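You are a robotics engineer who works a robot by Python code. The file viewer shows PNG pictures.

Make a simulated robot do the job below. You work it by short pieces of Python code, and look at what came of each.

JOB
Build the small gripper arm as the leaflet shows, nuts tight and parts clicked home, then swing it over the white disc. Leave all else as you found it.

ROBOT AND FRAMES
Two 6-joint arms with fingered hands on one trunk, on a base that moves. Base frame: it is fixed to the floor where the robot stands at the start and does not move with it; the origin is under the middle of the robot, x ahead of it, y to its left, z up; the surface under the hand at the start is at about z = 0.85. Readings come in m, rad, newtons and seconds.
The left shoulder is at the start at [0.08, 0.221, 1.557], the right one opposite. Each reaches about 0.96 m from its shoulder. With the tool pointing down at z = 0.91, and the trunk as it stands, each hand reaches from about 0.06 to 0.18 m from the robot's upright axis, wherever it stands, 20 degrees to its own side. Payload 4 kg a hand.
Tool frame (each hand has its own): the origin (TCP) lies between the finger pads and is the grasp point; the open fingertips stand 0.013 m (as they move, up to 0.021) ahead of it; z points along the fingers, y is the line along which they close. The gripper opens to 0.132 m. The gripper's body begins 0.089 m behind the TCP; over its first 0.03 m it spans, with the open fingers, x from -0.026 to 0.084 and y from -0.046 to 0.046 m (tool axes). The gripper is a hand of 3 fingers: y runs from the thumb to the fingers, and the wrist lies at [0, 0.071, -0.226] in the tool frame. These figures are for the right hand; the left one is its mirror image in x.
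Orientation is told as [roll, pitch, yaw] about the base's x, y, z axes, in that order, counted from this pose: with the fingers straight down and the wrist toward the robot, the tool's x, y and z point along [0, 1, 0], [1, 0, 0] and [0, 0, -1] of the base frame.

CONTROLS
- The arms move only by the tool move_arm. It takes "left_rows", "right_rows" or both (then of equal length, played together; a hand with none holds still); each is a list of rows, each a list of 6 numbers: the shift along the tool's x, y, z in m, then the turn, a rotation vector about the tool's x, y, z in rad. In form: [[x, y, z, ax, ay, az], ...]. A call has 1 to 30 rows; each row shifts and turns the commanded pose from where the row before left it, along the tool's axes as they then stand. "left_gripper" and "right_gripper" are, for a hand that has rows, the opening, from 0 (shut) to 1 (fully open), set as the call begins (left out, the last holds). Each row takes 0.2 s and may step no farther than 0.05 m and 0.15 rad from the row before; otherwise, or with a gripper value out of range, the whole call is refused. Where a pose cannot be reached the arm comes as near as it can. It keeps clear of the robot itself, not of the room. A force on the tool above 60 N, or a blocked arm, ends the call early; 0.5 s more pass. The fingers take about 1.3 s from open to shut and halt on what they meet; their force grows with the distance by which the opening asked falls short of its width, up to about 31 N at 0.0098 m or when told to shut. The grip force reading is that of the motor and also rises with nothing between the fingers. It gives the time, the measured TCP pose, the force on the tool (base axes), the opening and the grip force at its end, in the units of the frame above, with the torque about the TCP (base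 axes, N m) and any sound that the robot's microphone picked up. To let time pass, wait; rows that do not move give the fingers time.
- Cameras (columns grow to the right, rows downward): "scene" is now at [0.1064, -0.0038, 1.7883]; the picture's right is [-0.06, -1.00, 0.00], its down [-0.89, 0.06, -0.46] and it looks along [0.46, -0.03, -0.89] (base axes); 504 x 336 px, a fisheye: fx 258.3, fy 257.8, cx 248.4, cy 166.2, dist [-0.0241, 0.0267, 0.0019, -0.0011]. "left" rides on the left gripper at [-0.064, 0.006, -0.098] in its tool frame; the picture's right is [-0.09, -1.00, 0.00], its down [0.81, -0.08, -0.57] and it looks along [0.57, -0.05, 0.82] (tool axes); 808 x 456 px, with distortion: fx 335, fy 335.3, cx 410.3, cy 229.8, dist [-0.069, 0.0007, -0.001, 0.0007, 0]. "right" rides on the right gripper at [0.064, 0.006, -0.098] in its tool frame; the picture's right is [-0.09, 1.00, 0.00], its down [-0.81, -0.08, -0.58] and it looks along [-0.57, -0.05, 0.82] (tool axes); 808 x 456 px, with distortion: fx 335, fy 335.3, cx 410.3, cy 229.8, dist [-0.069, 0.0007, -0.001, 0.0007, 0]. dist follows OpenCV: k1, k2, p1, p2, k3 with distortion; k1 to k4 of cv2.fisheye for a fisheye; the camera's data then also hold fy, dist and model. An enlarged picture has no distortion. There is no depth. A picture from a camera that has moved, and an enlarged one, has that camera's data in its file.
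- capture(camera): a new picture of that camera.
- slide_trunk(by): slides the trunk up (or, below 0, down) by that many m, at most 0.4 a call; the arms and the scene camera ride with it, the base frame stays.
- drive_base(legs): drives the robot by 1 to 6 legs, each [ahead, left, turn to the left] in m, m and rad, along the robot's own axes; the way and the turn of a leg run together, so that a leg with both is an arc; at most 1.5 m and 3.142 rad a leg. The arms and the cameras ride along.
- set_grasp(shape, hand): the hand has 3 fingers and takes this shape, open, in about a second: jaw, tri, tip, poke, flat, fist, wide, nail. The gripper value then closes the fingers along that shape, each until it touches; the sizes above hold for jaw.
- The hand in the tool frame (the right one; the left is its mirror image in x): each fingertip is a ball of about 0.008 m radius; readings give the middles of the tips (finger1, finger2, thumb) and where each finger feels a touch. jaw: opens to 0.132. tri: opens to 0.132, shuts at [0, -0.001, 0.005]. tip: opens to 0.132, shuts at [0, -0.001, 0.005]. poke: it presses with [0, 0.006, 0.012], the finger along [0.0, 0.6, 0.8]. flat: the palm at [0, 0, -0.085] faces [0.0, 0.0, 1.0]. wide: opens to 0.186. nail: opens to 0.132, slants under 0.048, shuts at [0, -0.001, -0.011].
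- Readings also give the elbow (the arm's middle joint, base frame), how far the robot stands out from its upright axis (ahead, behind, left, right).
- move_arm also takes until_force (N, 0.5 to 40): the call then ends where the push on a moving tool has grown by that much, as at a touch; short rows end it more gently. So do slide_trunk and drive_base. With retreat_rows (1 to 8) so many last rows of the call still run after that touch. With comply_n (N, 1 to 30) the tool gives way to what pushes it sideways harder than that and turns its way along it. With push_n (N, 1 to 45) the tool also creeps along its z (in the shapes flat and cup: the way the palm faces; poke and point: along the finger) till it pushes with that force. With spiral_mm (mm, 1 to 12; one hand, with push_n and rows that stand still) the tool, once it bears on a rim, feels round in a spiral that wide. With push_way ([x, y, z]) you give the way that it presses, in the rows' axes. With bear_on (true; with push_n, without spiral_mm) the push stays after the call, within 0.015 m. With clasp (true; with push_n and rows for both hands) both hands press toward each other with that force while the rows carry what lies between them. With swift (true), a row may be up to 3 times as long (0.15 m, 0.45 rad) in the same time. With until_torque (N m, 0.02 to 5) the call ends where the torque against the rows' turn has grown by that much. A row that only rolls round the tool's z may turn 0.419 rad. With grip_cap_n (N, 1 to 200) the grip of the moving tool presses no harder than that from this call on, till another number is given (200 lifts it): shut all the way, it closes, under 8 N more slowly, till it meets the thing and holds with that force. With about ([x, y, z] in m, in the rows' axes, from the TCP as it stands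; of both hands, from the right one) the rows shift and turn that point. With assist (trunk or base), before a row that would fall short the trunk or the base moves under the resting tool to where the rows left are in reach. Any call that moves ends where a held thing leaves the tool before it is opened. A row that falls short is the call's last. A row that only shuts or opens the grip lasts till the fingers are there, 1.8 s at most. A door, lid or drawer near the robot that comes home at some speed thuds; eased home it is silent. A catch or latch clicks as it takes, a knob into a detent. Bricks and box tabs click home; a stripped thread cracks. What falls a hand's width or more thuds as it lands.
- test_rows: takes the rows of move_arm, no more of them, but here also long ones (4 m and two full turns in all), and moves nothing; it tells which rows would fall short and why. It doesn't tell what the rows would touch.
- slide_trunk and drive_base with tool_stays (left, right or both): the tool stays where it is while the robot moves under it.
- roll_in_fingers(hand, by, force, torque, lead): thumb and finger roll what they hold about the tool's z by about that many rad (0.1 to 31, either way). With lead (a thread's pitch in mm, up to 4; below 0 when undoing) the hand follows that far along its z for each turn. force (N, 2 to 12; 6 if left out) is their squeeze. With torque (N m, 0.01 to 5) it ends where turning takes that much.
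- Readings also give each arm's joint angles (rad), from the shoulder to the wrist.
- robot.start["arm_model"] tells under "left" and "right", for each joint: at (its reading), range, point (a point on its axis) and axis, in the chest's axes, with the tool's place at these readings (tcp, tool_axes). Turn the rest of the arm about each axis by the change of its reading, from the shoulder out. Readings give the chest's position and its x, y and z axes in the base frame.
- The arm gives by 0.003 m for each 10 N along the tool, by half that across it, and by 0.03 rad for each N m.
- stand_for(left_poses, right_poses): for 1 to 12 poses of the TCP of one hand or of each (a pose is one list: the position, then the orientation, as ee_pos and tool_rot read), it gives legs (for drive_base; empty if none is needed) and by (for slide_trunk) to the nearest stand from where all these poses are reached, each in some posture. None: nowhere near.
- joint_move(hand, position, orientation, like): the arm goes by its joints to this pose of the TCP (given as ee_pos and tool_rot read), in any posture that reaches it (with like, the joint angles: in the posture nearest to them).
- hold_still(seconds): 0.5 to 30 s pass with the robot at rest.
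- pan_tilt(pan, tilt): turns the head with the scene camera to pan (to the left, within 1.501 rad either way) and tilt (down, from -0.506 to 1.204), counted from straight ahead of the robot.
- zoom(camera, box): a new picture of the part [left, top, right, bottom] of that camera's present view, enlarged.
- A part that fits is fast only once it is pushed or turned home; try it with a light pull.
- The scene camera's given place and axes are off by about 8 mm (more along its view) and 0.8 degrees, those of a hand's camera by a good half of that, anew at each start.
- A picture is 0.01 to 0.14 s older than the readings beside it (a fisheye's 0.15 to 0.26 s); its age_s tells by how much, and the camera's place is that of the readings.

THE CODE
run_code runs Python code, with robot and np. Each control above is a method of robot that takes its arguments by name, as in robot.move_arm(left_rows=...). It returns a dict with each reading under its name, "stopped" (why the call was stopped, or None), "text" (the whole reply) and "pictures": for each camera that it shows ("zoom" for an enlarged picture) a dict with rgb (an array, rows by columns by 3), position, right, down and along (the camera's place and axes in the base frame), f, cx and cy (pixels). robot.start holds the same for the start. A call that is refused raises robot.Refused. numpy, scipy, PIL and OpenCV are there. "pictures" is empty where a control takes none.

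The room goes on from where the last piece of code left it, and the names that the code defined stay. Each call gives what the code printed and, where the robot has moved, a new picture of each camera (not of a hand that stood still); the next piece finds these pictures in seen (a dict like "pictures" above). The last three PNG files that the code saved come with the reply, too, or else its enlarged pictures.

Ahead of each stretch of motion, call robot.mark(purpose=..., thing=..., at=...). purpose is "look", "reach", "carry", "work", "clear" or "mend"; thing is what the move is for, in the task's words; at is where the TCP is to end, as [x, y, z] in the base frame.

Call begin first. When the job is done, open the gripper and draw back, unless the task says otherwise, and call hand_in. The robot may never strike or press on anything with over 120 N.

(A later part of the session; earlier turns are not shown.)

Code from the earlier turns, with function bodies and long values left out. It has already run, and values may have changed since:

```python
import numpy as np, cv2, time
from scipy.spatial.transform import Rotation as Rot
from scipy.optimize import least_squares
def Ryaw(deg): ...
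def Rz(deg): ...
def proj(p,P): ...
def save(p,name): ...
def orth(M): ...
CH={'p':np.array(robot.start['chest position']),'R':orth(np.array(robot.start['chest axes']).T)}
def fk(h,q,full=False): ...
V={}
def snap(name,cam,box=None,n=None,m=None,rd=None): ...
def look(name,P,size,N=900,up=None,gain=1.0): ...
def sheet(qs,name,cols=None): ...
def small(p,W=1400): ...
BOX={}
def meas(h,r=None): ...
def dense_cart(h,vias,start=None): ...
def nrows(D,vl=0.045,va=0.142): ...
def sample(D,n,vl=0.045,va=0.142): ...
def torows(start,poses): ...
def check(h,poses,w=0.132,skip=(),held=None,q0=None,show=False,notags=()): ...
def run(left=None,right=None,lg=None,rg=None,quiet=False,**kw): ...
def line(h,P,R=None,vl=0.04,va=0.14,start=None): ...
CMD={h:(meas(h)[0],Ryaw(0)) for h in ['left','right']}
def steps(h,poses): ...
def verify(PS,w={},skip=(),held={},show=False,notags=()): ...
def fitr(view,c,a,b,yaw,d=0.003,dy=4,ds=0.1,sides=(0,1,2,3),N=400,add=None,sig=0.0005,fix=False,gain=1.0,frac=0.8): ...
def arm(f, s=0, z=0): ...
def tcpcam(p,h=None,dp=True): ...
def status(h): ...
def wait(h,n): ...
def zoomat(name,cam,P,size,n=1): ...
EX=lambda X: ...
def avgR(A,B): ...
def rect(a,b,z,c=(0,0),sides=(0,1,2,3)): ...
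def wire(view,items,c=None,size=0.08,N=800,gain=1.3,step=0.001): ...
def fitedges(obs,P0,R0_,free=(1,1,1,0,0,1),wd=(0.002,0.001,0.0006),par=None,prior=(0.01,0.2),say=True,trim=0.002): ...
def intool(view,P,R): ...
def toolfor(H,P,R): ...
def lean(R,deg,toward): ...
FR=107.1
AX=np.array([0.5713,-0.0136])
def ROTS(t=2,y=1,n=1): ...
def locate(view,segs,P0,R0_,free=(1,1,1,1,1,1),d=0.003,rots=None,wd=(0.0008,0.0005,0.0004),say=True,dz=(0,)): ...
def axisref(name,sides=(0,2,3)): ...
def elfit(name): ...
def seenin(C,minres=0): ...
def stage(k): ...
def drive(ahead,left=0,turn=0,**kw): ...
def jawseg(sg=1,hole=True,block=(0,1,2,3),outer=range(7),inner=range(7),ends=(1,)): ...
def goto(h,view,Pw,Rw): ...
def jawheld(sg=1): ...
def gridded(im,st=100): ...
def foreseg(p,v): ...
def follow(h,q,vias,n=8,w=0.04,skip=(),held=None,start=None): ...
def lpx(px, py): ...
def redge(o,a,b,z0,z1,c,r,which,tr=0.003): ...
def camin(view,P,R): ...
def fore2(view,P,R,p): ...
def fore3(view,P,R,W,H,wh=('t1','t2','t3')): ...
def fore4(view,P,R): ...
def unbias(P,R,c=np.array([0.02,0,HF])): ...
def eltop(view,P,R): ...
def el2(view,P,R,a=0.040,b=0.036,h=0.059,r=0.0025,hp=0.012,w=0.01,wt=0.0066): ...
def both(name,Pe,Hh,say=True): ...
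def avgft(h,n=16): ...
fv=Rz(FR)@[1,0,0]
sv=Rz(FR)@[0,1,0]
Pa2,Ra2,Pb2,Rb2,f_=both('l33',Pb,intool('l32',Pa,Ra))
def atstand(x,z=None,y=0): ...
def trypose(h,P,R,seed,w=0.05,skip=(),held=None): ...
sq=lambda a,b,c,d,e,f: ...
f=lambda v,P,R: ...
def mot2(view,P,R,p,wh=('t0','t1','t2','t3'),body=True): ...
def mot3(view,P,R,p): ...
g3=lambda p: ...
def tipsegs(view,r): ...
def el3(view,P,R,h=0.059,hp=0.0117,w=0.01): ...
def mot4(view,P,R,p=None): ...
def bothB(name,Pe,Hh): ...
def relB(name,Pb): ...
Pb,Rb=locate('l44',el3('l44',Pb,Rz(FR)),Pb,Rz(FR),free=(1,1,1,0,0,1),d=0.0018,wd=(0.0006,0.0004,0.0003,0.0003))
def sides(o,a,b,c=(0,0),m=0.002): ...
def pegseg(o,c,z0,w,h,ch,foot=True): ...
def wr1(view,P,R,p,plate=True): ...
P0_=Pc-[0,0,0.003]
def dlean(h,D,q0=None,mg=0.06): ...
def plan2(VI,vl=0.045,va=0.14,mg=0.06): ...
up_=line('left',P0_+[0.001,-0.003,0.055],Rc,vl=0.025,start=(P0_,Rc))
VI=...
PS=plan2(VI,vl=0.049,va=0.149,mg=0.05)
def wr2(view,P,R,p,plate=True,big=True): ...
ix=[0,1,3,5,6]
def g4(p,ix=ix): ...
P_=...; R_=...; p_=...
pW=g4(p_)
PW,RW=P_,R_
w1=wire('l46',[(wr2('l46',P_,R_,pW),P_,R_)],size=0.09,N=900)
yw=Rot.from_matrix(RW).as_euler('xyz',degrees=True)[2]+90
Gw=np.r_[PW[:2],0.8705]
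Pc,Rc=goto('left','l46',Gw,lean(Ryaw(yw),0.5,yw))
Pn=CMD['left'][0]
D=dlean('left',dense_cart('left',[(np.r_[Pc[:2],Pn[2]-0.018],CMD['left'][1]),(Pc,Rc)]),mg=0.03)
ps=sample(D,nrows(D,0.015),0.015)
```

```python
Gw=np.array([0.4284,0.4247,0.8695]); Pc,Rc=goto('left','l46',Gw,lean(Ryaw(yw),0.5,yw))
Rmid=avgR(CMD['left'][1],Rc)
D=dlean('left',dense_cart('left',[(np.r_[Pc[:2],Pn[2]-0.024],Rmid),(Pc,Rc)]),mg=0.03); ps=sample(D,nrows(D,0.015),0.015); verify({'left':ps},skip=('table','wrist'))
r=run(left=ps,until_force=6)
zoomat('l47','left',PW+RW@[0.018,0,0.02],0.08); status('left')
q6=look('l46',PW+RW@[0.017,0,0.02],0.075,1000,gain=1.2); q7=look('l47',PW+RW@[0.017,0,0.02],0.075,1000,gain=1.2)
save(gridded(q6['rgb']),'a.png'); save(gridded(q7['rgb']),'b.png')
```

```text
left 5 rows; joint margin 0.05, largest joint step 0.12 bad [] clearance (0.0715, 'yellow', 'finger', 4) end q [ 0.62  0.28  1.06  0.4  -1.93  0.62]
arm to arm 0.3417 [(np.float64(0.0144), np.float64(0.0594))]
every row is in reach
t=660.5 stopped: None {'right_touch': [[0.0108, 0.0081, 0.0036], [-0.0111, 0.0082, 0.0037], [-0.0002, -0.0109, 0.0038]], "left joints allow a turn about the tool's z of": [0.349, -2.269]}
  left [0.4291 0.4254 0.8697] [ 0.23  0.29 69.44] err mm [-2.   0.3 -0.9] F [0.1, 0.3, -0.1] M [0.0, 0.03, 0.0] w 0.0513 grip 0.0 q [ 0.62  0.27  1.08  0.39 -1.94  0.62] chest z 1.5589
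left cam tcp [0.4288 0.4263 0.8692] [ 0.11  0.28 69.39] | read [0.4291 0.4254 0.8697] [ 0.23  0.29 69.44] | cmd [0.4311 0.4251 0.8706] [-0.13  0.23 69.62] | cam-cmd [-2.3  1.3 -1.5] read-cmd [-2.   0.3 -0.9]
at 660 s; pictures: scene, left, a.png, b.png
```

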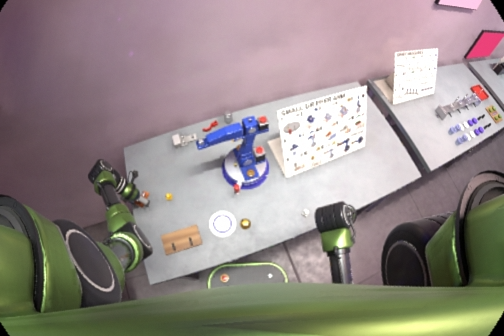

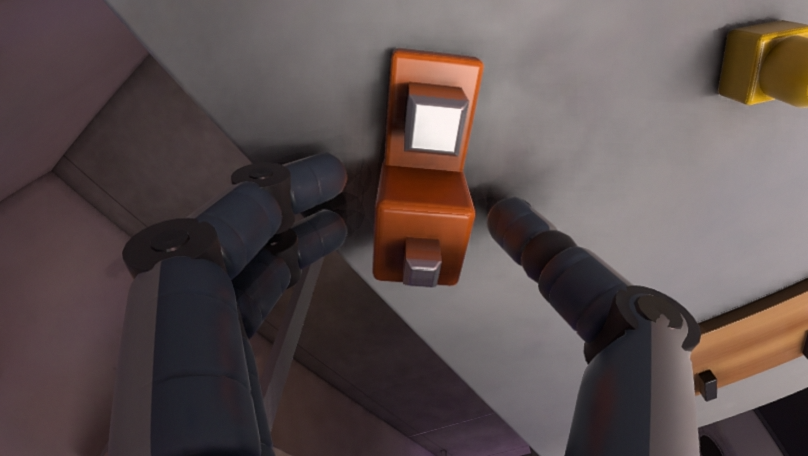

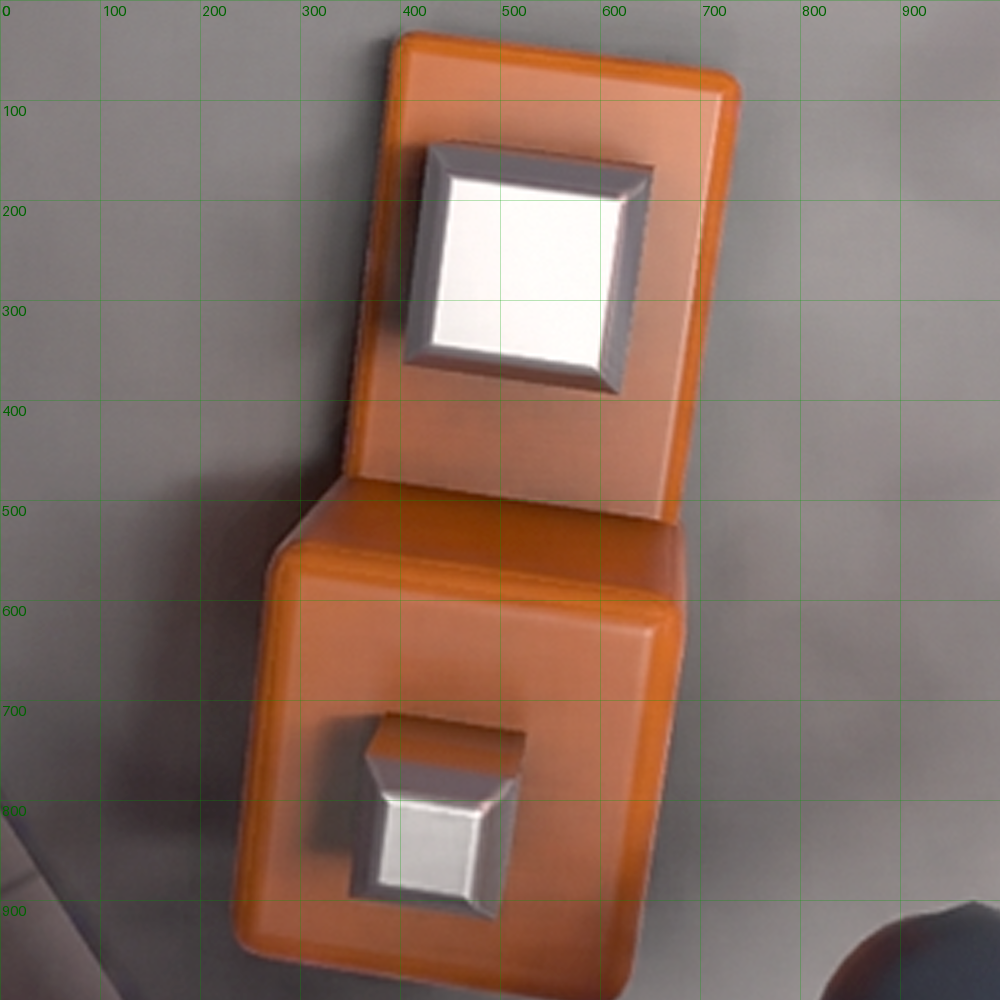

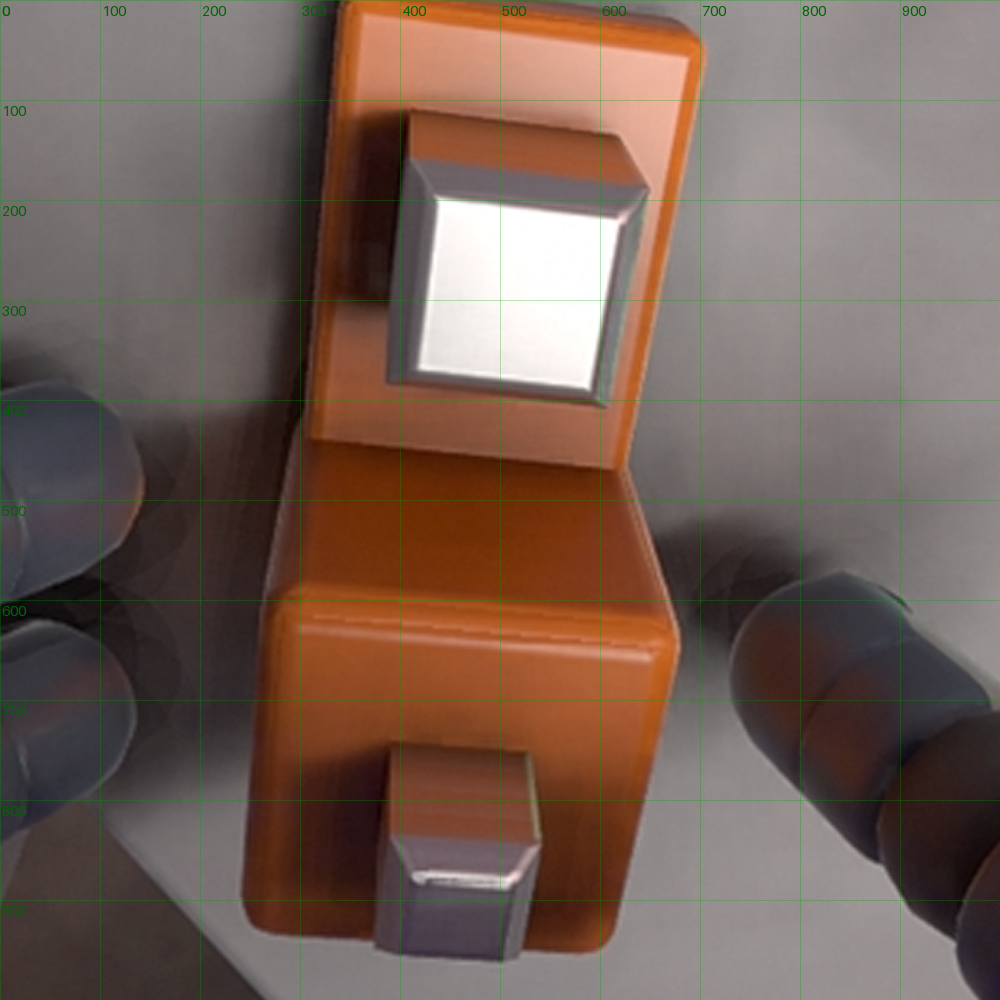

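```python
def solvepts(obs,model,P0,R0_,par,free=(1,1,1,0,0,1),sp=0.0005,lines=()):
    """obs: (look view, name, uv); model(par)->dict of points in the part's axes"""
    fr=np.flatnonzero(free);views=sorted({o[0]['src'] for o in obs});par=np.array(par,float);n0=len(fr);n1=n0+len(par)
    def un(x):
        d=np.zeros(6);d[fr]=x[:n0];return P0+d[:3],Rot.from_rotvec(d[3:]).as_matrix()@R0_,par+x[n0:n1],x[n1:].reshape(-1,3)
    def f(x):
        P,R,p,dv=un(x);M=model(p);r=[]
        for q,n,uv in obs:
            X=P+dv[views.index(q['src'])]+R@np.array(M[n],float);r+=list((proj(q,X)-uv)/1.5)
        return np.r_[r,dv.ravel()/sp,x[n0:n1]/0.005]
    s=least_squares(f,np.zeros(n1+3*len(views)),x_scale=0.001,loss='soft_l1');P,R,p,dv=un(s.x);sd=np.sqrt(np.diag(np.linalg.inv(s.jac.T@s.jac)))
    print('pose',P,Rot.from_matrix(R).as_euler('xyz',degrees=True).round(2),'par',(p*1000).round(2),'sd',(sd[:n1]*1000).round(2),'views',dict(zip(views,(dv*1000).round(2))),'res px',np.abs(s.fun[:2*len(obs)]*1.5).max().round(1))
    return P,R,p,dict(zip(views,dv))
def sq4(pre,c,w,z): return {pre+'FL':(c[0]+w/2,c[1]+w/2,z),pre+'FR':(c[0]+w/2,c[1]-w/2,z),pre+'BR':(c[0]-w/2,c[1]-w/2,z),pre+'BL':(c[0]-w/2,c[1]+w/2,z)}
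def wm(p):
    hW,xp,hs,hb,ws=p;t=0.009
    return {**sq4('Bs',(xp,0),0.016,t+hb),**sq4('Bf',(xp,0),0.016,t),**sq4('sf',(0,0),ws,hW),**sq4('ss',(0,0),ws,hW+hs)}
O=[(q6,n,uv) for n,uv in dict(BsFL=(427,148),BsFR=(654,168),BsBR=(620,393),BsBL=(402,361),BfFL=(442,140),sfFL=(384,712),sfFR=(526,733),ssFL=(365,752),ssFR=(520,776),ssBR=(497,918),ssBL=(349,896)).items()]
O+=[(q7,n,uv) for n,uv in dict(BfFL=(410,110),BfFR=(619,134),BsFL=(407,160),BsFR=(650,188),BsBR=(608,407),BsBL=(387,383),sfFL=(391,744),sfFR=(527,752),ssFL=(389,836),ssFR=(540,843),ssBR=(522,958),ssBL=(375,950)).items()]
P_,R_,p_,dv=solvepts(O,wm,np.array([0.4284,0.4247,0.848]),Rz(-20.6),[0.034,0.036,0.0097,0.015,0.01])
PW,RW,pwm=P_+dv['l47'],R_,p_; print(intool('l47',PW,RW)[0])
pW=np.array([0.030,0.030,p_[0],p_[1],0.009,0.050,0.028])
save(wire('l47',[(wr2('l47',PW,RW,pW),PW,RW)],size=0.085,N=1000),'a.png')
```

```text
pose [0.4284 0.4253 0.8486] [  0.     0.   -20.55] par [34.45 36.38  9.64 15.3  10.12] sd [0.48 0.73 0.88 1.58 0.66 0.31 0.2  0.53 0.09] views {'l46': array([ 0.01, -0.63, -0.06]), 'l47': array([-0.01,  0.63,  0.06])} res px 9.2
[ 0.0003 -0.0005  0.0205]
at 660 s; pictures: a.png
```

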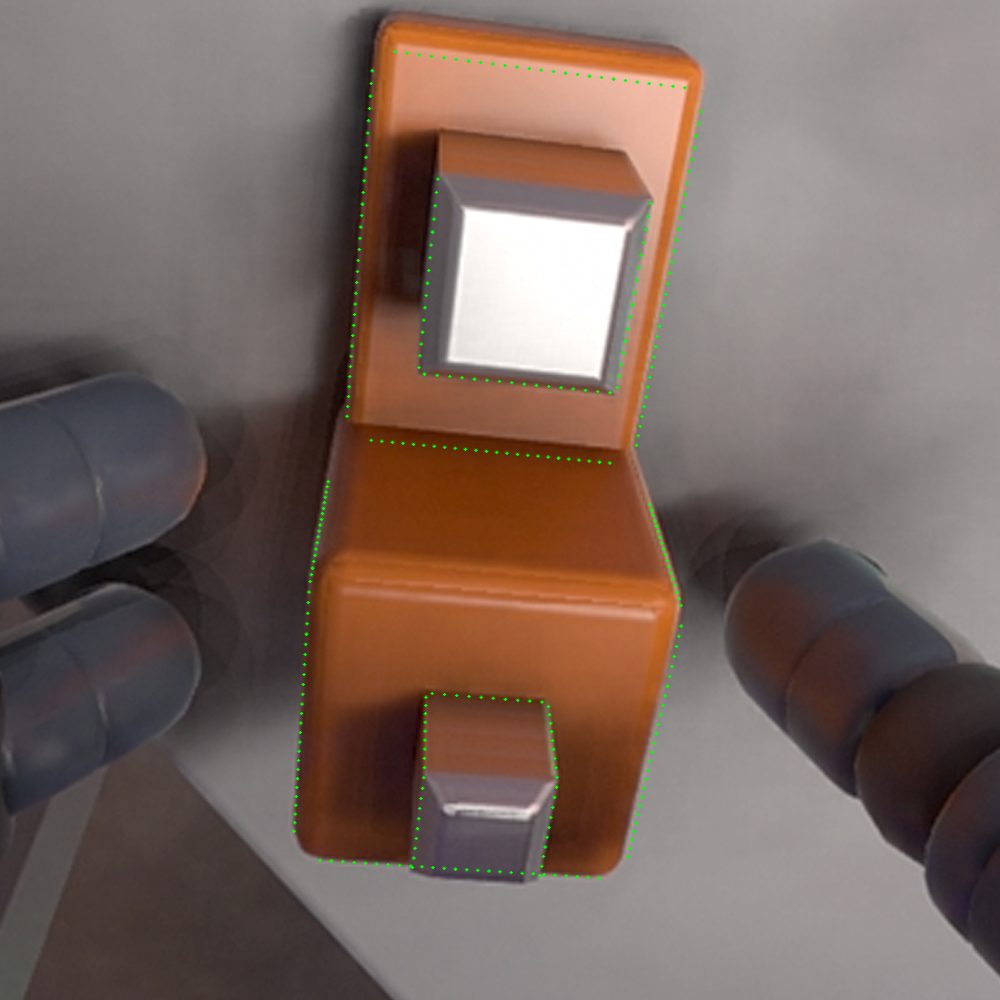

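```python
def wr3(view,P,R,plate=True):
    a=b=0.030;hW,xp,hs,hb,ws=pwm;t=0.009;o=camin(view,P,R);m=lambda s,u:s[0]+(s[1]-s[0])*u
    t1,t2,t3,v0,v1=redge(o,a,b,0,hW,(0,0),0.002,['t1','t2','t3','v0','v1'])
    S=[t1,t3,(m(t2,0),m(t2,.22)),(m(t2,.78),m(t2,1)),(m(v0,.5),m(v0,1)),(m(v1,.5),m(v1,1))]
    S+=rect(ws,ws,hW,sides=(0,))+[((ws/2,s*ws/2,hW),(ws/2,s*ws/2,hW+hs)) for s in (1,-1)]+rect(ws,ws,hW+hs,sides=(1,3))
    S+=rect(0.016,0.016,t+hb,(xp,0),sides=(1,3))+rect(0.016,0.016,t,(xp,0),sides=(0,))
    if plate:S+=redge(o,0.0373,0.0272,0,t,(0.015+0.0373/2,0),0.0012,['t1','t3'])
    return S
P_,R_=locate('l47',wr3('l47',PW,RW),PW,RW,d=0.0003); Bw=(RW.T@(P_-PW),RW.T@R_); print('bias',Bw[0]*1000,Rot.from_matrix(Bw[1]).as_rotvec(degrees=True))
r=run(left=wait('left',1),lg=0)
zoomat('l48','left',PW+RW@[0.018,0,0.02],0.08)
P_,R_=locate('l48',wr3('l48',PW,RW),PW,RW,d=0.0024,rots=ROTS(2.5,1)); HW=intool('l48',P_,R_); print(HW[0],Rot.from_matrix(HW[1]@np.diag([-1,1,-1])).as_rotvec(degrees=True))
save(wire('l48',[(wr3('l48',P_,R_),P_,R_)],size=0.085,N=900),'a.png')
# forearm's peg from the scene picture, against the elbow's pegs
qs=[fitr('s8',arm(f,0,z),0.0125,0.0125,FR,d=0.008,fix=True) for f,z in ((0.149,1.141),(-0.059,1.132))]+[fitr('s8',arm(-0.015,0,1.176),0.007,0.007,FR,d=0.008,fix=True)]
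print([(Rz(-FR)@(q['c']-np.r_[AX,0])*1000).round(1) for q in qs]); sheet(qs,'b.png')
```

```text
fit [0.429  0.4262 0.8485] rpy [  0.63  -1.12 -20.63] par [] rms mm 0.07
bias [ 0.5165  0.512  -0.2004] [ 0.6267 -1.1232 -0.0741]
t=662.5 stopped: None {'left_mean force': [0.11, 0.12, 0.01], 'left_touch': [[-0.0106, 0.015, 0.0045], [0.0126, 0.0159, 0.0058], [0.0005, -0.014, 0.0032]], 'right_mean force': [-0.21, 0.03, -0.19], 'right_touch': [[0.0111, 0.0079, 0.0037], [-0.0106, 0.0093, 0.0042], [0.0003, -0.0096, 0.0028]], "left joints allow a turn about the tool's z of": [0.349, -2.269]}
  left [0.4291 0.4254 0.8698] [ 0.11  0.29 69.44] err mm [-2.   0.3 -0.8] F [0.9, 0.0, 0.6] M [-0.01, -0.01, 0.01] w 0.0266 grip 30.9 q [ 0.62  0.27  1.08  0.39 -1.94  0.62] chest z 1.5589
fit [0.4294 0.4268 0.8495] rpy [ -2.81  -1.28 -21.13] par [] rms mm 0.06
[-0.0003  0.0007  0.0197] [ 2.5576 -1.3566  0.5486]
[array([ 146.5,   -1.1, 1141. ]), array([ -59.8,   -1.2, 1132. ]), array([ -16.3,    0.1, 1176. ])]
at 662 s; pictures: scene, left, a.png, b.png
```

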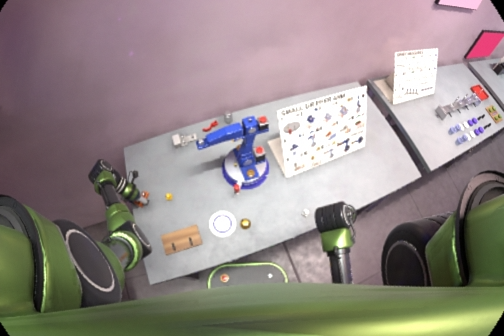

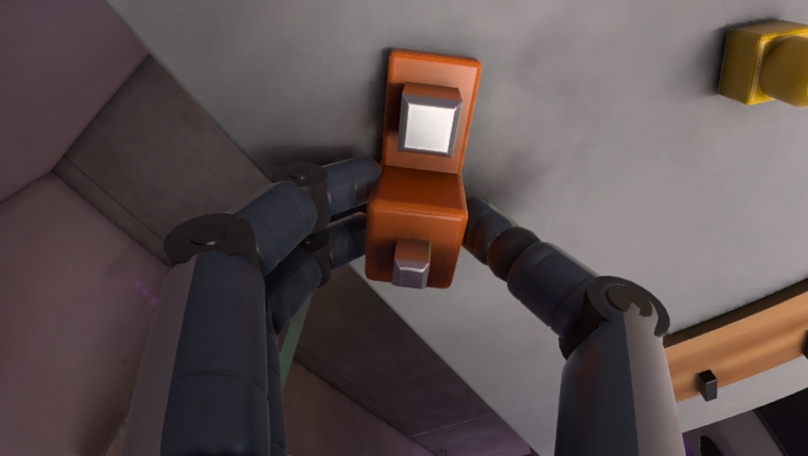

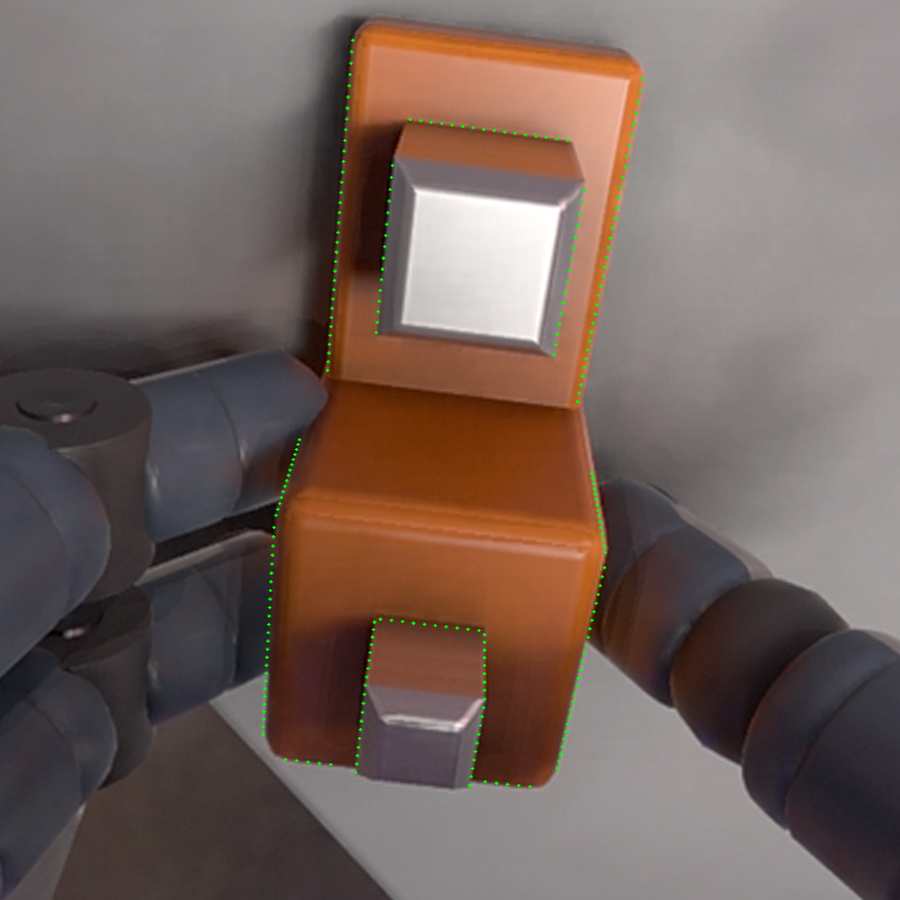

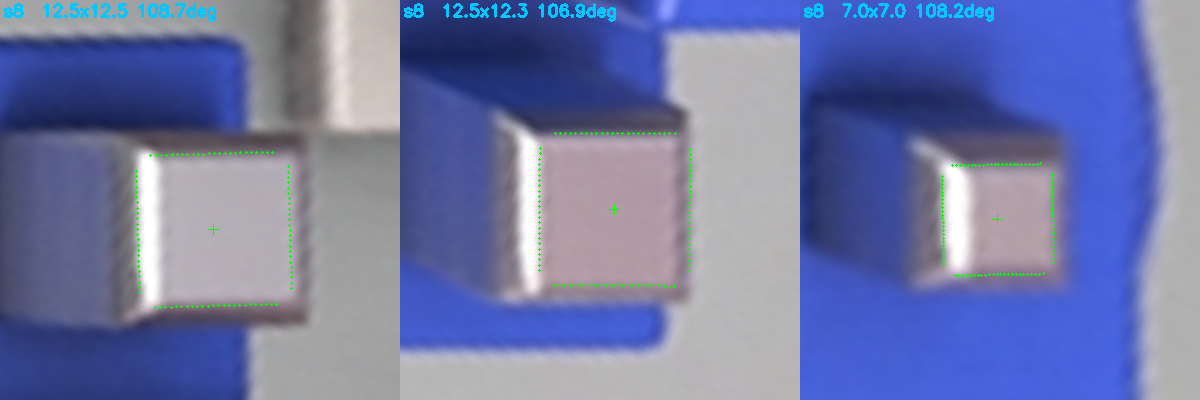

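```python
def unb(P,R,B): R0_=R@B[1].T; return P-R0_@B[0],R0_
HW=intool('l48',*unb(P_,R_,Bw)); print(HW[0],Rot.from_matrix(HW[1]@np.diag([-1,1,-1])).as_rotvec(degrees=True))
BOX.pop('wrist',None); hw_=[((0,0,0.003),0.022),((-0.036,0,0.012),0.019)]
FP=0.1473
Pt,Rt=toolfor(HW,arm(FP,0.03,1.141+0.014),Rz(FR)); Pc,Rc=CMD['left']
VI={'left':[(Pc+[0.002,-0.003,0.04],Rc),([0.43,0.37,0.98],Ryaw(35)),([0.42,0.27,1.07],Ryaw(-45)),([0.435,0.18,1.16],Ryaw(-120)),(Pt+sv*0.025+[0,0,0.004],Ryaw(-157)),(Pt,Rt)]}
D=dlean('left',dense_cart('left',VI['left']),mg=0.05); ps=sample(D,30,0.049,0.149); print(nrows(D,0.049,0.149),steps('left',ps))
Q=check('left',ps,0.03,skip=('table',),held=hw_,show=True); print(robot.test_rows(left_rows=torows(CMD['left'],ps))['text'][:200])
```

```text
[0.0002 0.0002 0.0195] [ 3.1796 -0.2289  0.507 ]
33 (np.float64(0.0306), np.float64(0.1615))
0 [0.4317 0.4245 0.8812] [-1. -1. 70.] [ 0.62  0.25  1.15  0.4  -1.94  0.63] True 0.06 (0.0782, 'yellow', 'finger')
1 [0.433  0.4228 0.9054] [-4. -6. 70.] [ 0.61  0.16  1.35  0.4  -1.96  0.64] True 0.05 (0.0846, 'yellow', 'tip')
2 [0.4328 0.4137 0.9346] [ -9. -12.  67.] [ 0.59  0.06  1.57  0.38 -1.96  0.59] True 0.05 (0.0829, 'yellow', 'held')
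3 [0.4321 0.4018 0.9507] [-10. -18.  60.] [ 0.56 -0.01  1.69  0.33 -1.96  0.48] True 0.05 (0.0784, 'yellow', 'held')
4 [0.4314 0.3899 0.9621] [-10. -22.  52.] [ 0.52 -0.06  1.77  0.26 -1.96  0.37] True 0.05 (0.0748, 'yellow', 'held')
5 [0.4306 0.3779 0.9725] [ -8. -26.  43.] [ 0.47 -0.09  1.84  0.18 -1.96  0.25] True 0.05 (0.0735, 'yellow', 'held')
6 [0.4296 0.3655 0.9848] [ -5. -29.  33.] [ 0.42 -0.13  1.91  0.1  -1.96  0.14] True 0.05 (0.0775, 'yellow', 'held')
7 [0.4284 0.3531 0.9973] [ -1. -31.  23.] [ 0.36 -0.16  1.97  0.02 -1.96  0.03] True 0.05 (0.0847, 'yellow', 'held')
8 [0.427  0.3409 1.0088] [  4. -33.  12.] [ 0.31 -0.19  2.02 -0.07 -1.96 -0.08] True 0.05 (0.0929, 'yellow', 'held')
9 [0.4254 0.329  1.0193] [  9. -33.   1.] [ 0.25 -0.21  2.07 -0.15 -1.96 -0.19] True 0.05 (0.1012, 'yellow', 'held')
10 [0.4238 0.3173 1.0293] [ 14. -32. -10.] [ 0.18 -0.23  2.11 -0.24 -1.96 -0.3 ] True 0.05 (0.1092, 'yellow', 'held')
11 [0.4224 0.3058 1.0388] [ 18. -29. -20.] [ 0.12 -0.24  2.14 -0.33 -1.96 -0.41] True 0.05 (0.1177, 'yellow', 'held')
12 [0.4212 0.2944 1.0483] [ 22. -26. -30.] [ 0.06 -0.25  2.17 -0.42 -1.96 -0.52] True 0.05 (0.127, 'yellow', 'held')
13 [0.4204 0.2831 1.058 ] [ 24. -22. -39.] [-0.01 -0.26  2.19 -0.51 -1.96 -0.64] True 0.05 (0.1301, 'm_fore2', 'finger')
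14 [0.42   0.2719 1.0682] [ 26. -18. -48.] [-0.08 -0.25  2.21 -0.6  -1.96 -0.76] True 0.05 (0.1217, 'm_fore2', 'finger')
15 [0.4202 0.2609 1.0793] [ 28. -13. -56.] [-0.14 -0.25  2.23 -0.68 -1.96 -0.89] True 0.05 (0.114, 'm_fore2', 'finger')
16 [0.4208 0.2507 1.0911] [ 28.  -8. -64.] [-0.2  -0.23  2.25 -0.77 -1.96 -1.03] True 0.05 (0.1037, 'm_fore2', 'finger')
17 [0.4219 0.2409 1.103 ] [ 26.  -3. -71.] [-0.25 -0.21  2.26 -0.85 -1.96 -1.18] True 0.05 (0.0952, 'm_fore2', 'finger')
18 [0.4233 0.2315 1.1147] [ 24.   2. -79.] [-0.29 -0.18  2.27 -0.91 -1.96 -1.35] True 0.05 (0.089, 'm_fore2', 'finger')
19 [0.4251 0.2222 1.1257] [ 19.   5. -86.] [-0.32 -0.14  2.27 -0.94 -1.96 -1.53] True 0.05 (0.0851, 'm_fore2', 'tip')
20 [0.4271 0.2128 1.136 ] [ 14.   6. -94.] [-0.33 -0.1   2.27 -0.93 -1.96 -1.71] True 0.05 (0.081, 'm_fore2', 'tip')
21 [0.4294 0.2029 1.1452] [   9.    6. -103.] [-0.33 -0.05  2.27 -0.9  -1.96 -1.89] True 0.05 (0.0774, 'm_fore2', 'tip')
22 [0.432  0.1921 1.1533] [   5.    4. -111.] [-0.32 -0.01  2.27 -0.84 -1.96 -2.04] True 0.05 (0.0739, 'm_fore2', 'tip')
23 [0.435  0.1802 1.1599] [   2.    2. -120.] [-0.32  0.03  2.26 -0.78 -1.96 -2.19] True 0.05 (0.0672, 'm_fore2', 'held')
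24 [0.4394 0.1633 1.1659] [   0.    0. -129.] [-0.34  0.06  2.25 -0.71 -1.95 -2.3 ] True 0.06 (0.0573, 'm_fore2', 'held')
25 [0.4472 0.1414 1.1717] [   0.    0. -138.] [-0.38  0.08  2.25 -0.66 -1.9  -2.38] True 0.11 (0.0469, 'm_fore2', 'held')
26 [0.4587 0.1217 1.1763] [   0.    0. -147.] [-0.4   0.11  2.23 -0.59 -1.85 -2.47] True 0.16 (0.0353, 'm_fore2', 'tip')
27 [0.4745 0.112  1.1783] [   0.   -0. -156.] [-0.39  0.14  2.2  -0.5  -1.79 -2.58] True 0.22 (0.0277, 'm_fore2', 'tip')
28 [0.4928 0.1162 1.1759] [   0.   -2. -161.] [-0.34  0.18  2.15 -0.4  -1.76 -2.66] True 0.25 (0.0157, 'm_fore2', 'held')
29 [0.5005 0.119  1.1744] [   0.   -3. -162.] [-0.31  0.2   2.12 -0.36 -1.76 -2.69] True 0.25 (0.0101, 'm_fore2', 'held')
left 30 rows; joint margin 0.05, largest joint step 0.22 bad [] clearance (0.0101, 'm_fore2', 'held', 29) end q [-0.31  0.2   2.12 -0.36 -1.76 -2.69]
every row is in reach
left fingertips at the last pose, as now bent (base frame): [[0.477, 0.124, 1.17], [0.484, 0.101, 1.17], [0.52, 0.125, 1.17]]
at 662 s; pictures: scene
```

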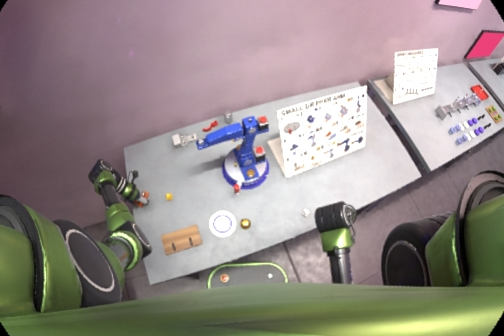

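```python
Pt,Rt=toolfor(HW,arm(FP-0.006,0.03,1.141+0.014),Rz(FR))
VI={'left':[(Pc+[0.002,-0.003,0.04],Rc),([0.43,0.37,0.98],Ryaw(35)),([0.42,0.27,1.07],Ryaw(-45)),([0.435,0.18,1.16],Ryaw(-120)),(Pt+sv*0.025+fv*0.008+[0,0,0.004],Ryaw(-157)),(Pt,Rt)]}
D=dlean('left',dense_cart('left',VI['left']),mg=0.05); ps=sample(D,30,0.049,0.149); Q=check('left',ps,0.03,skip=('table',),held=hw_)
robot.mark(purpose='carry',thing='orange wrist',at=[float(v) for v in toolfor(HW,arm(FP,0,1.123),Rz(FR))[0]])
r=run(left=ps,swift=True)
snap('l49','left',box=[330,20,620,420],n=1,m=3); save(small(V['l49'],1000),'a.png'); status('left')
```

```text
left 30 rows; joint margin 0.05, largest joint step 0.22 bad [] clearance (0.0101, 'm_fore2', 'held', 29) end q [-0.33  0.2   2.11 -0.37 -1.76 -2.68]
t=669.7 stopped: None {'left_touch': [[-0.0111, 0.0141, 0.0034], [0.0121, 0.0154, 0.0037], [0.0003, -0.0143, 0.0021]], 'right_touch': [[0.0105, 0.0076, 0.0039], [-0.011, 0.0089, 0.004], [-0.0008, -0.0098, 0.0027]], "left joints allow a turn about the tool's z of": [0.349, -0.524]}
  left [0.5016 0.114  1.1733] [   0.11   -3.38 -162.09] err mm [-0.6  0.7 -1.1] F [0.2, 0.4, 0.1] M [-0.02, -0.02, -0.03] w 0.0266 grip 30.7 q [-0.33  0.2   2.12 -0.37 -1.76 -2.68] chest z 1.5583
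left cam tcp [0.501  0.1127 1.1746] [  -0.02   -3.43 -162.18] | read [0.5016 0.114  1.1733] [   0.11   -3.38 -162.09] | cmd [0.5022 0.1133 1.1744] [   0.22   -3.18 -162.4 ] | cam-cmd [-1.2 -0.5  0.2] read-cmd [-0.6  0.7 -1.1]
at 670 s; pictures: scene, left, a.png
```

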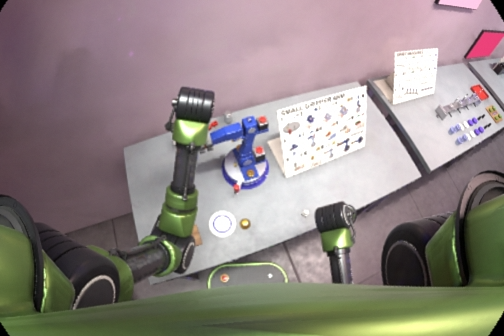

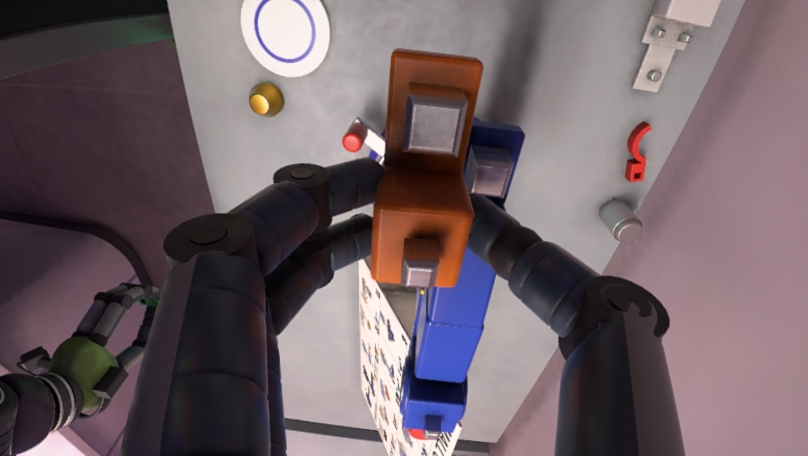

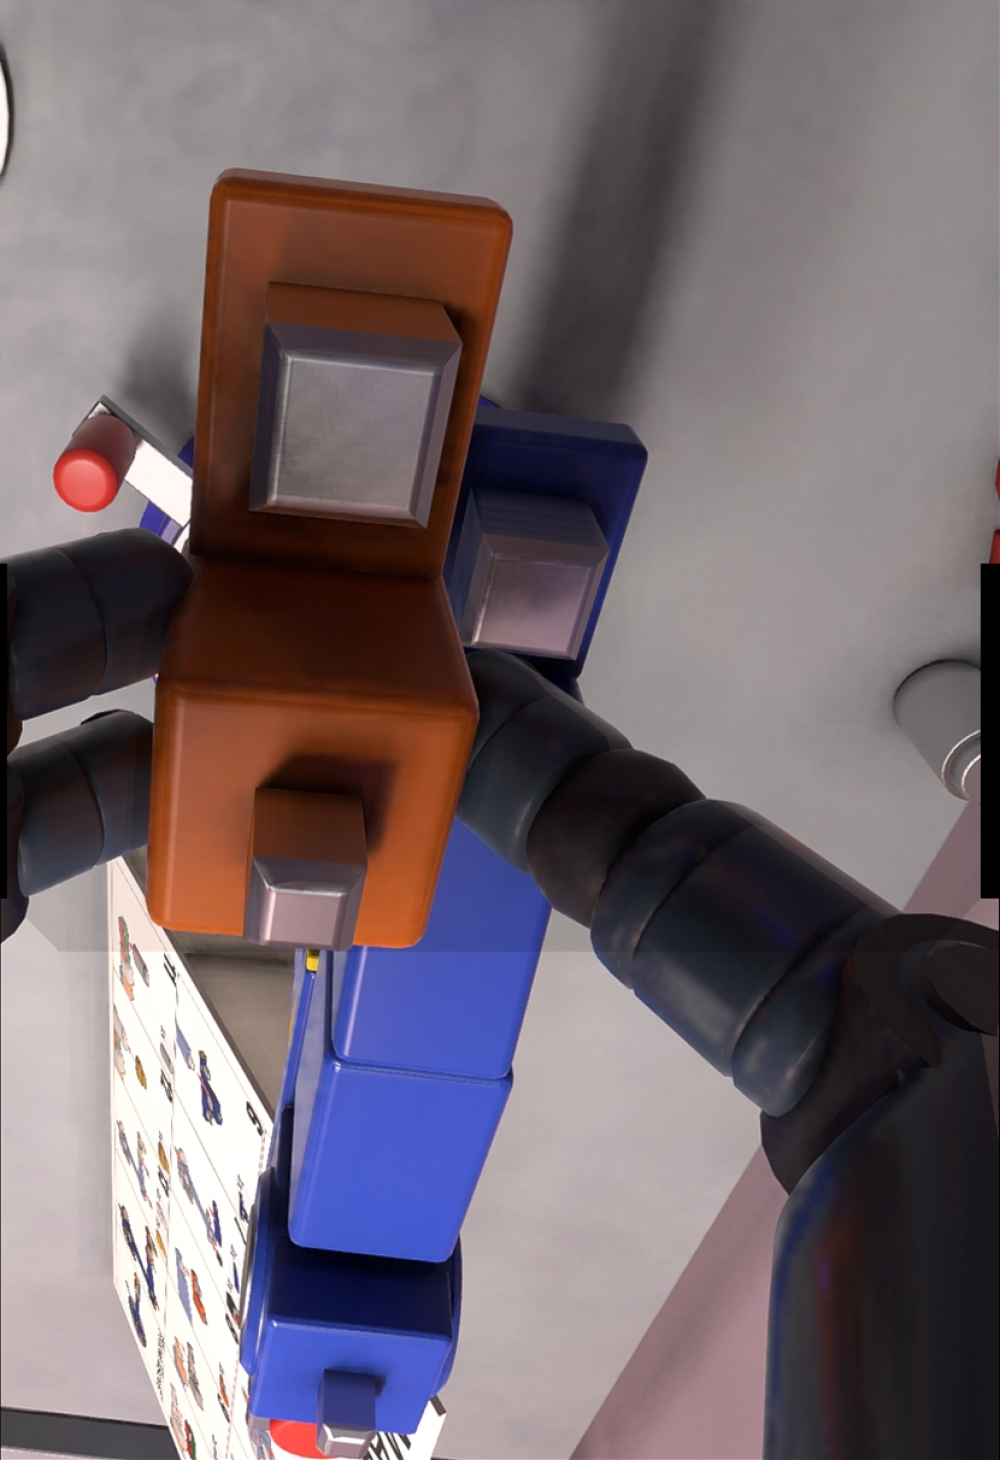

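```python
Pt_,Rt_=tcpcam('l49'); Ph,Rh=Pt_+Rt_@HW[0],Rt_@HW[1]
Rg_=Rh@Rot.from_euler('x',3,degrees=True).as_matrix()
Pa,Ra=locate('l49',wr3('l49',Ph,Rg_),Ph,Rg_,d=0.0018,rots=ROTS(2,1)); H_=intool('l49',*unb(Pa,Ra,Bw)); print(H_[0],Rot.from_matrix(H_[1]@np.diag([-1,1,-1])).as_rotvec(degrees=True))
q8=wire('l49',[(wr3('l49',Pa,Ra),Pa,Ra)],c=Pa+Ra@[0.017,0,0.022],size=0.075,N=1000,gain=1.5); save(gridded(q8['rgb']),'a.png')
q9=look('l49',arm(FP+0.004,0,1.133),0.04,1000,gain=2.0); save(gridded(q9['rgb']),'b.png')
```

```text
fit [0.4997 0.1126 1.1549] rpy [  3.43  -1.07 107.48] par [] rms mm 0.06
[ 0.0002 -0.0004  0.0195] [0.6248 0.0583 0.2076]
at 670 s; pictures: a.png, b.png
```

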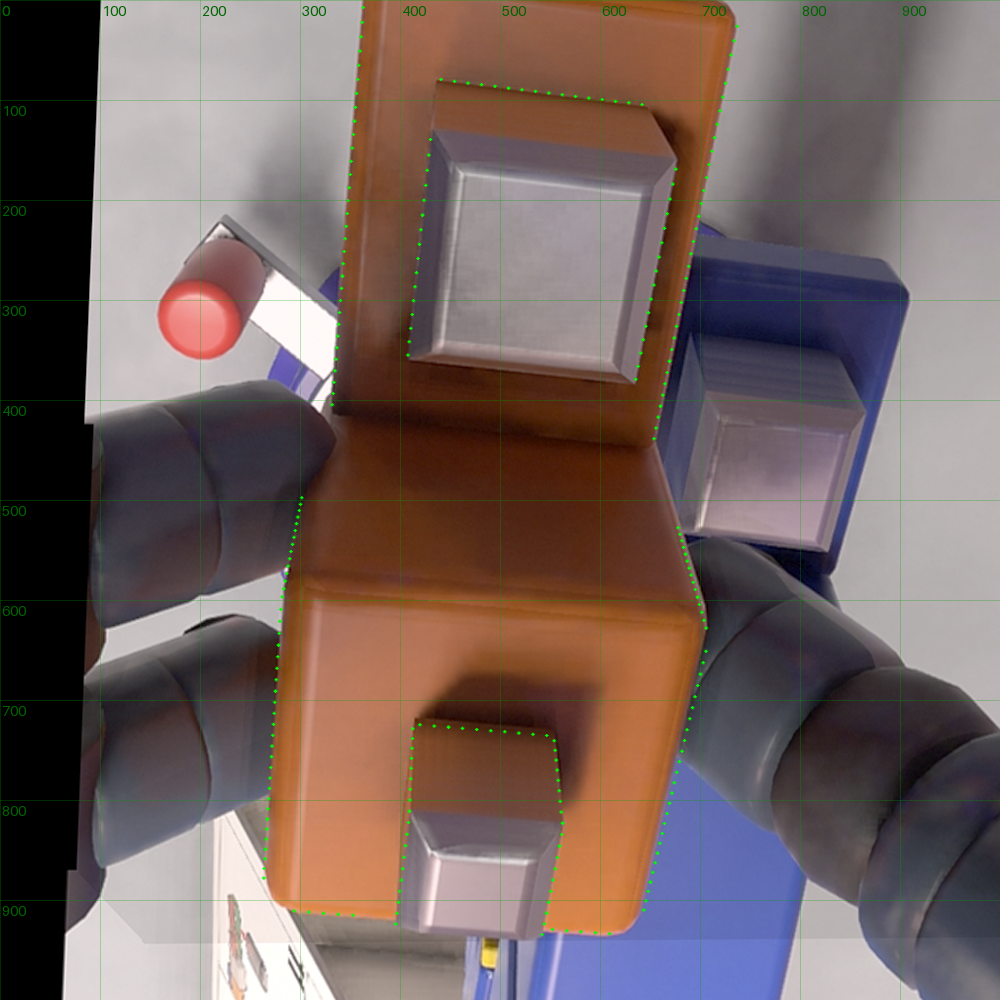

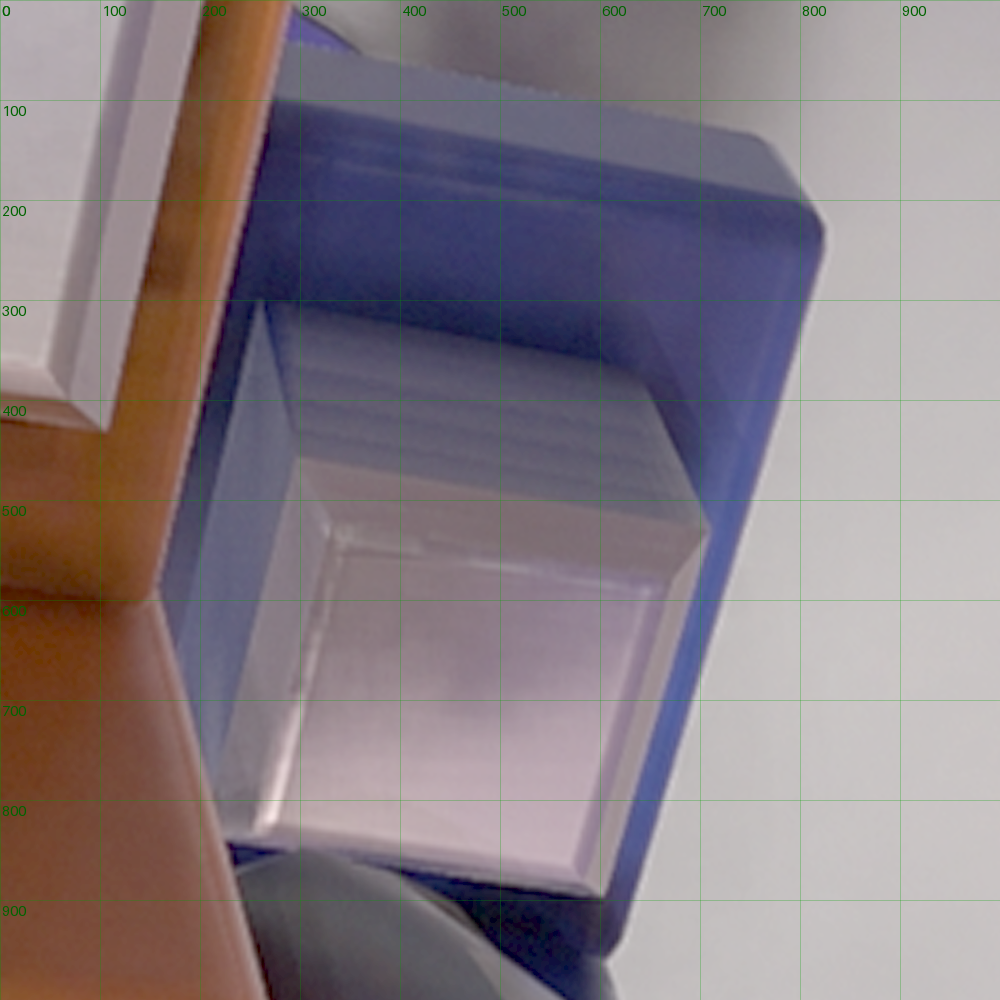

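```python
O=[(q8,n,uv) for n,uv in dict(BfFL=(437,80),BfFR=(650,107),BsFL=(432,129),BsFR=(677,159),BsBR=(635,384),BsBL=(408,359),sfFL=(415,718),sfFR=(554,733),ssFL=(411,813),ssFR=(563,822)).items()]
Pa2,Ra2,_,_=solvepts(O,lambda p:wm(pwm),Pa,Ra,[],free=(1,)*6,sp=1e-6); H2=intool('l49',Pa2,Ra2); print(H2[0],Rot.from_matrix(H2[1]@np.diag([-1,1,-1])).as_rotvec(degrees=True))
pm=lambda p:{**sq4('Bs',(0,0),0.016,0.0153),**sq4('Bf',(0,0),0.016,0)}
O=[(q9,n,uv) for n,uv in dict(BfFL=(262,299),BfFR=(637,366),BsFL=(297,457),BsFR=(709,524),BsBR=(604,897)).items()]
PF,RF_,_,_=solvepts(O,pm,arm(FP,0,1.123),Rz(FR),[],free=(1,1,1,0,0,1),sp=1e-6); print('peg foot',(Rz(-FR)@(PF-np.r_[AX,0])*1000).round(2))
def landm(view,P,R):
    """forearm's thick block and the elbow's block, about the elbow's origin"""
    o=camin(view,P,R);f1,f2,f3=redge(o,0.055,0.0318,0.0095,0.0480,(0.0277+0.0275,0),0.0023,['t1','t2','t3'])
    e=redge(o,0.040,0.036,0,0.059,(0,0),0.0025,['t2'])[0];m=lambda s,u:s[0]+(s[1]-s[0])*u;w=0.01;h=0.059
    S=[f2,((w/2,-w/2,h),(w/2,w/2,h)),((w/2,-w/2,h),(w/2,-w/2,h+0.0097)),((w/2,w/2,h),(w/2,w/2,h+0.0097)),(m(e,0),m(e,.25)),(m(e,.78),m(e,1))]
    return S+([f1,f3] if abs(o[1])<0.016 else [f3 if o[1]>0 else f1])
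PL,RL=locate('l49',landm('l49',Pb,Rz(FR)),Pb,Rz(FR),free=(1,1,1,0,0,1),d=0.003,wd=(0.001,0.0007,0.0005,0.0005)); print('elbow',(Rz(-FR)@(PL-np.r_[AX,0])*1000).round(2),'peg from elbow',(RL.T@(PF-PL)*1000).round(2))
save(wire('l49',[(landm('l49',PL,RL),PL,RL)],size=0.1,N=900),'a.png')
```

```text
pose [0.5002 0.1124 1.1546] [  2.99  -0.39 107.63] par [] sd [0.25 0.17 0.26 6.38 6.11 3.76] views {'l49': array([ 0.,  0., -0.])} res px 2.5
[ 0.0001 -0.0003  0.02  ] [ 0.4387 -0.386   0.1728]
pose [0.5255 0.1271 1.128 ] [  0.     0.   107.51] par [] sd [0.33 0.29 0.87 4.95] views {'l49': array([ 0., -0., -0.])} res px 5.4
peg foot [ 147.93    2.39 1128.02]
fit [ 0.5762 -0.0323  1.1046] rpy [  0.     0.   107.24] par [] rms mm 0.05
elbow [ -19.29    0.79 1104.59] peg from elbow [167.22   1.2   23.43]
at 670 s; pictures: a.png
```

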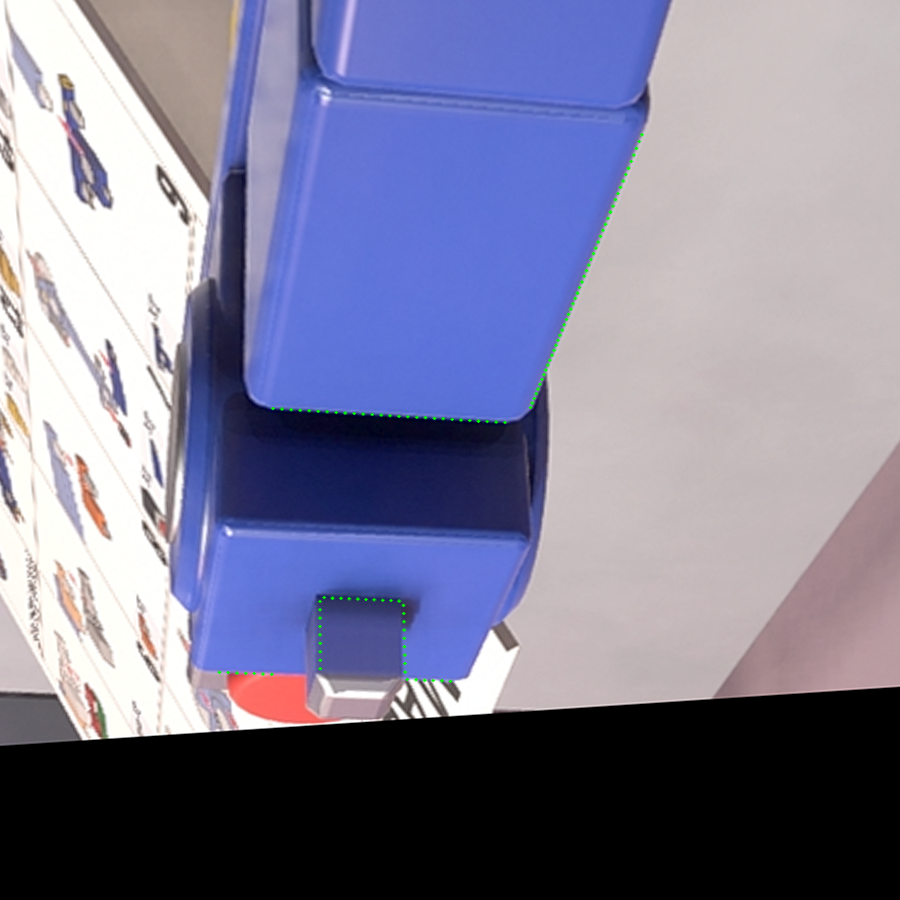

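```python
rows=[]
for v in ('l27','l28','l29','l30','l31','l32','l33','l34'):
    Pb_,Rb_=locate(v,f(v,Pb2,Rz(FR)),Pb2,Rz(FR),free=(1,1,1,0,0,1),d=0.003,wd=(0.0008,0.0005,0.0004,0.0004),say=False)
    Pc_,Rc_=tcpcam(v); rd=V[v]['rd']; Pm,Rm=meas('left',rd); loc=Rc_.T@(Pb_+[0,0,0.059]-Pc_)
    upd_=dict(CH); CH['p']=np.array(rd['chest position']); CH['R']=orth(np.array(rd['chest axes']).T); Pk,Rk=fk('left',np.array(rd['left_joint angles'])); CH.update(upd_)
    rows.append(np.r_[Pc_+Rc_@loc,Pm+Rm@loc,Pk+Rk@loc])
A=np.array(rows)*1000; print((A-A.mean(0)).round(1)); print(A.std(0).round(2),((A[:,:3]+A[:,3:6])/2).std(0).round(2), ((A[:,:3]+A[:,3:6]+A[:,6:])/3).std(0).round(2))
```

```text
[[-0.3  0.7 -0.6 -0.5 -0.6  1.  -0.3 -0.5  0.1]
 [-0.1 -0.4 -0.4  0.5 -0.1 -1.1  0.1 -0.1  1.1]
 [ 0.4 -0.3 -0.6 -0.2 -0.4 -0.1  0.1 -0.3  0.5]
 [-0.5 -0.7 -0.5 -0.2 -0.4 -0.1  0.1 -0.1  0.3]
 [ 1.9  0.1  0.4 -0.9 -0.1  1.  -0.  -1.1  0.2]
 [-0.4  0.6  0.6  0.3  0.7 -0.7 -0.3  1.5 -1. ]
 [-0.4  0.7  0.6  0.3  0.8 -0.7 -0.1  1.2 -0.6]
 [-0.4 -0.7  0.5  0.6  0.1  0.8  0.4 -0.6 -0.6]]
[0.76 0.58 0.55 0.49 0.48 0.77 0.22 0.85 0.62] [0.28 0.45 0.47] [0.23 0.54 0.27]
at 670 s; pictures: none, as the robot has not moved
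```

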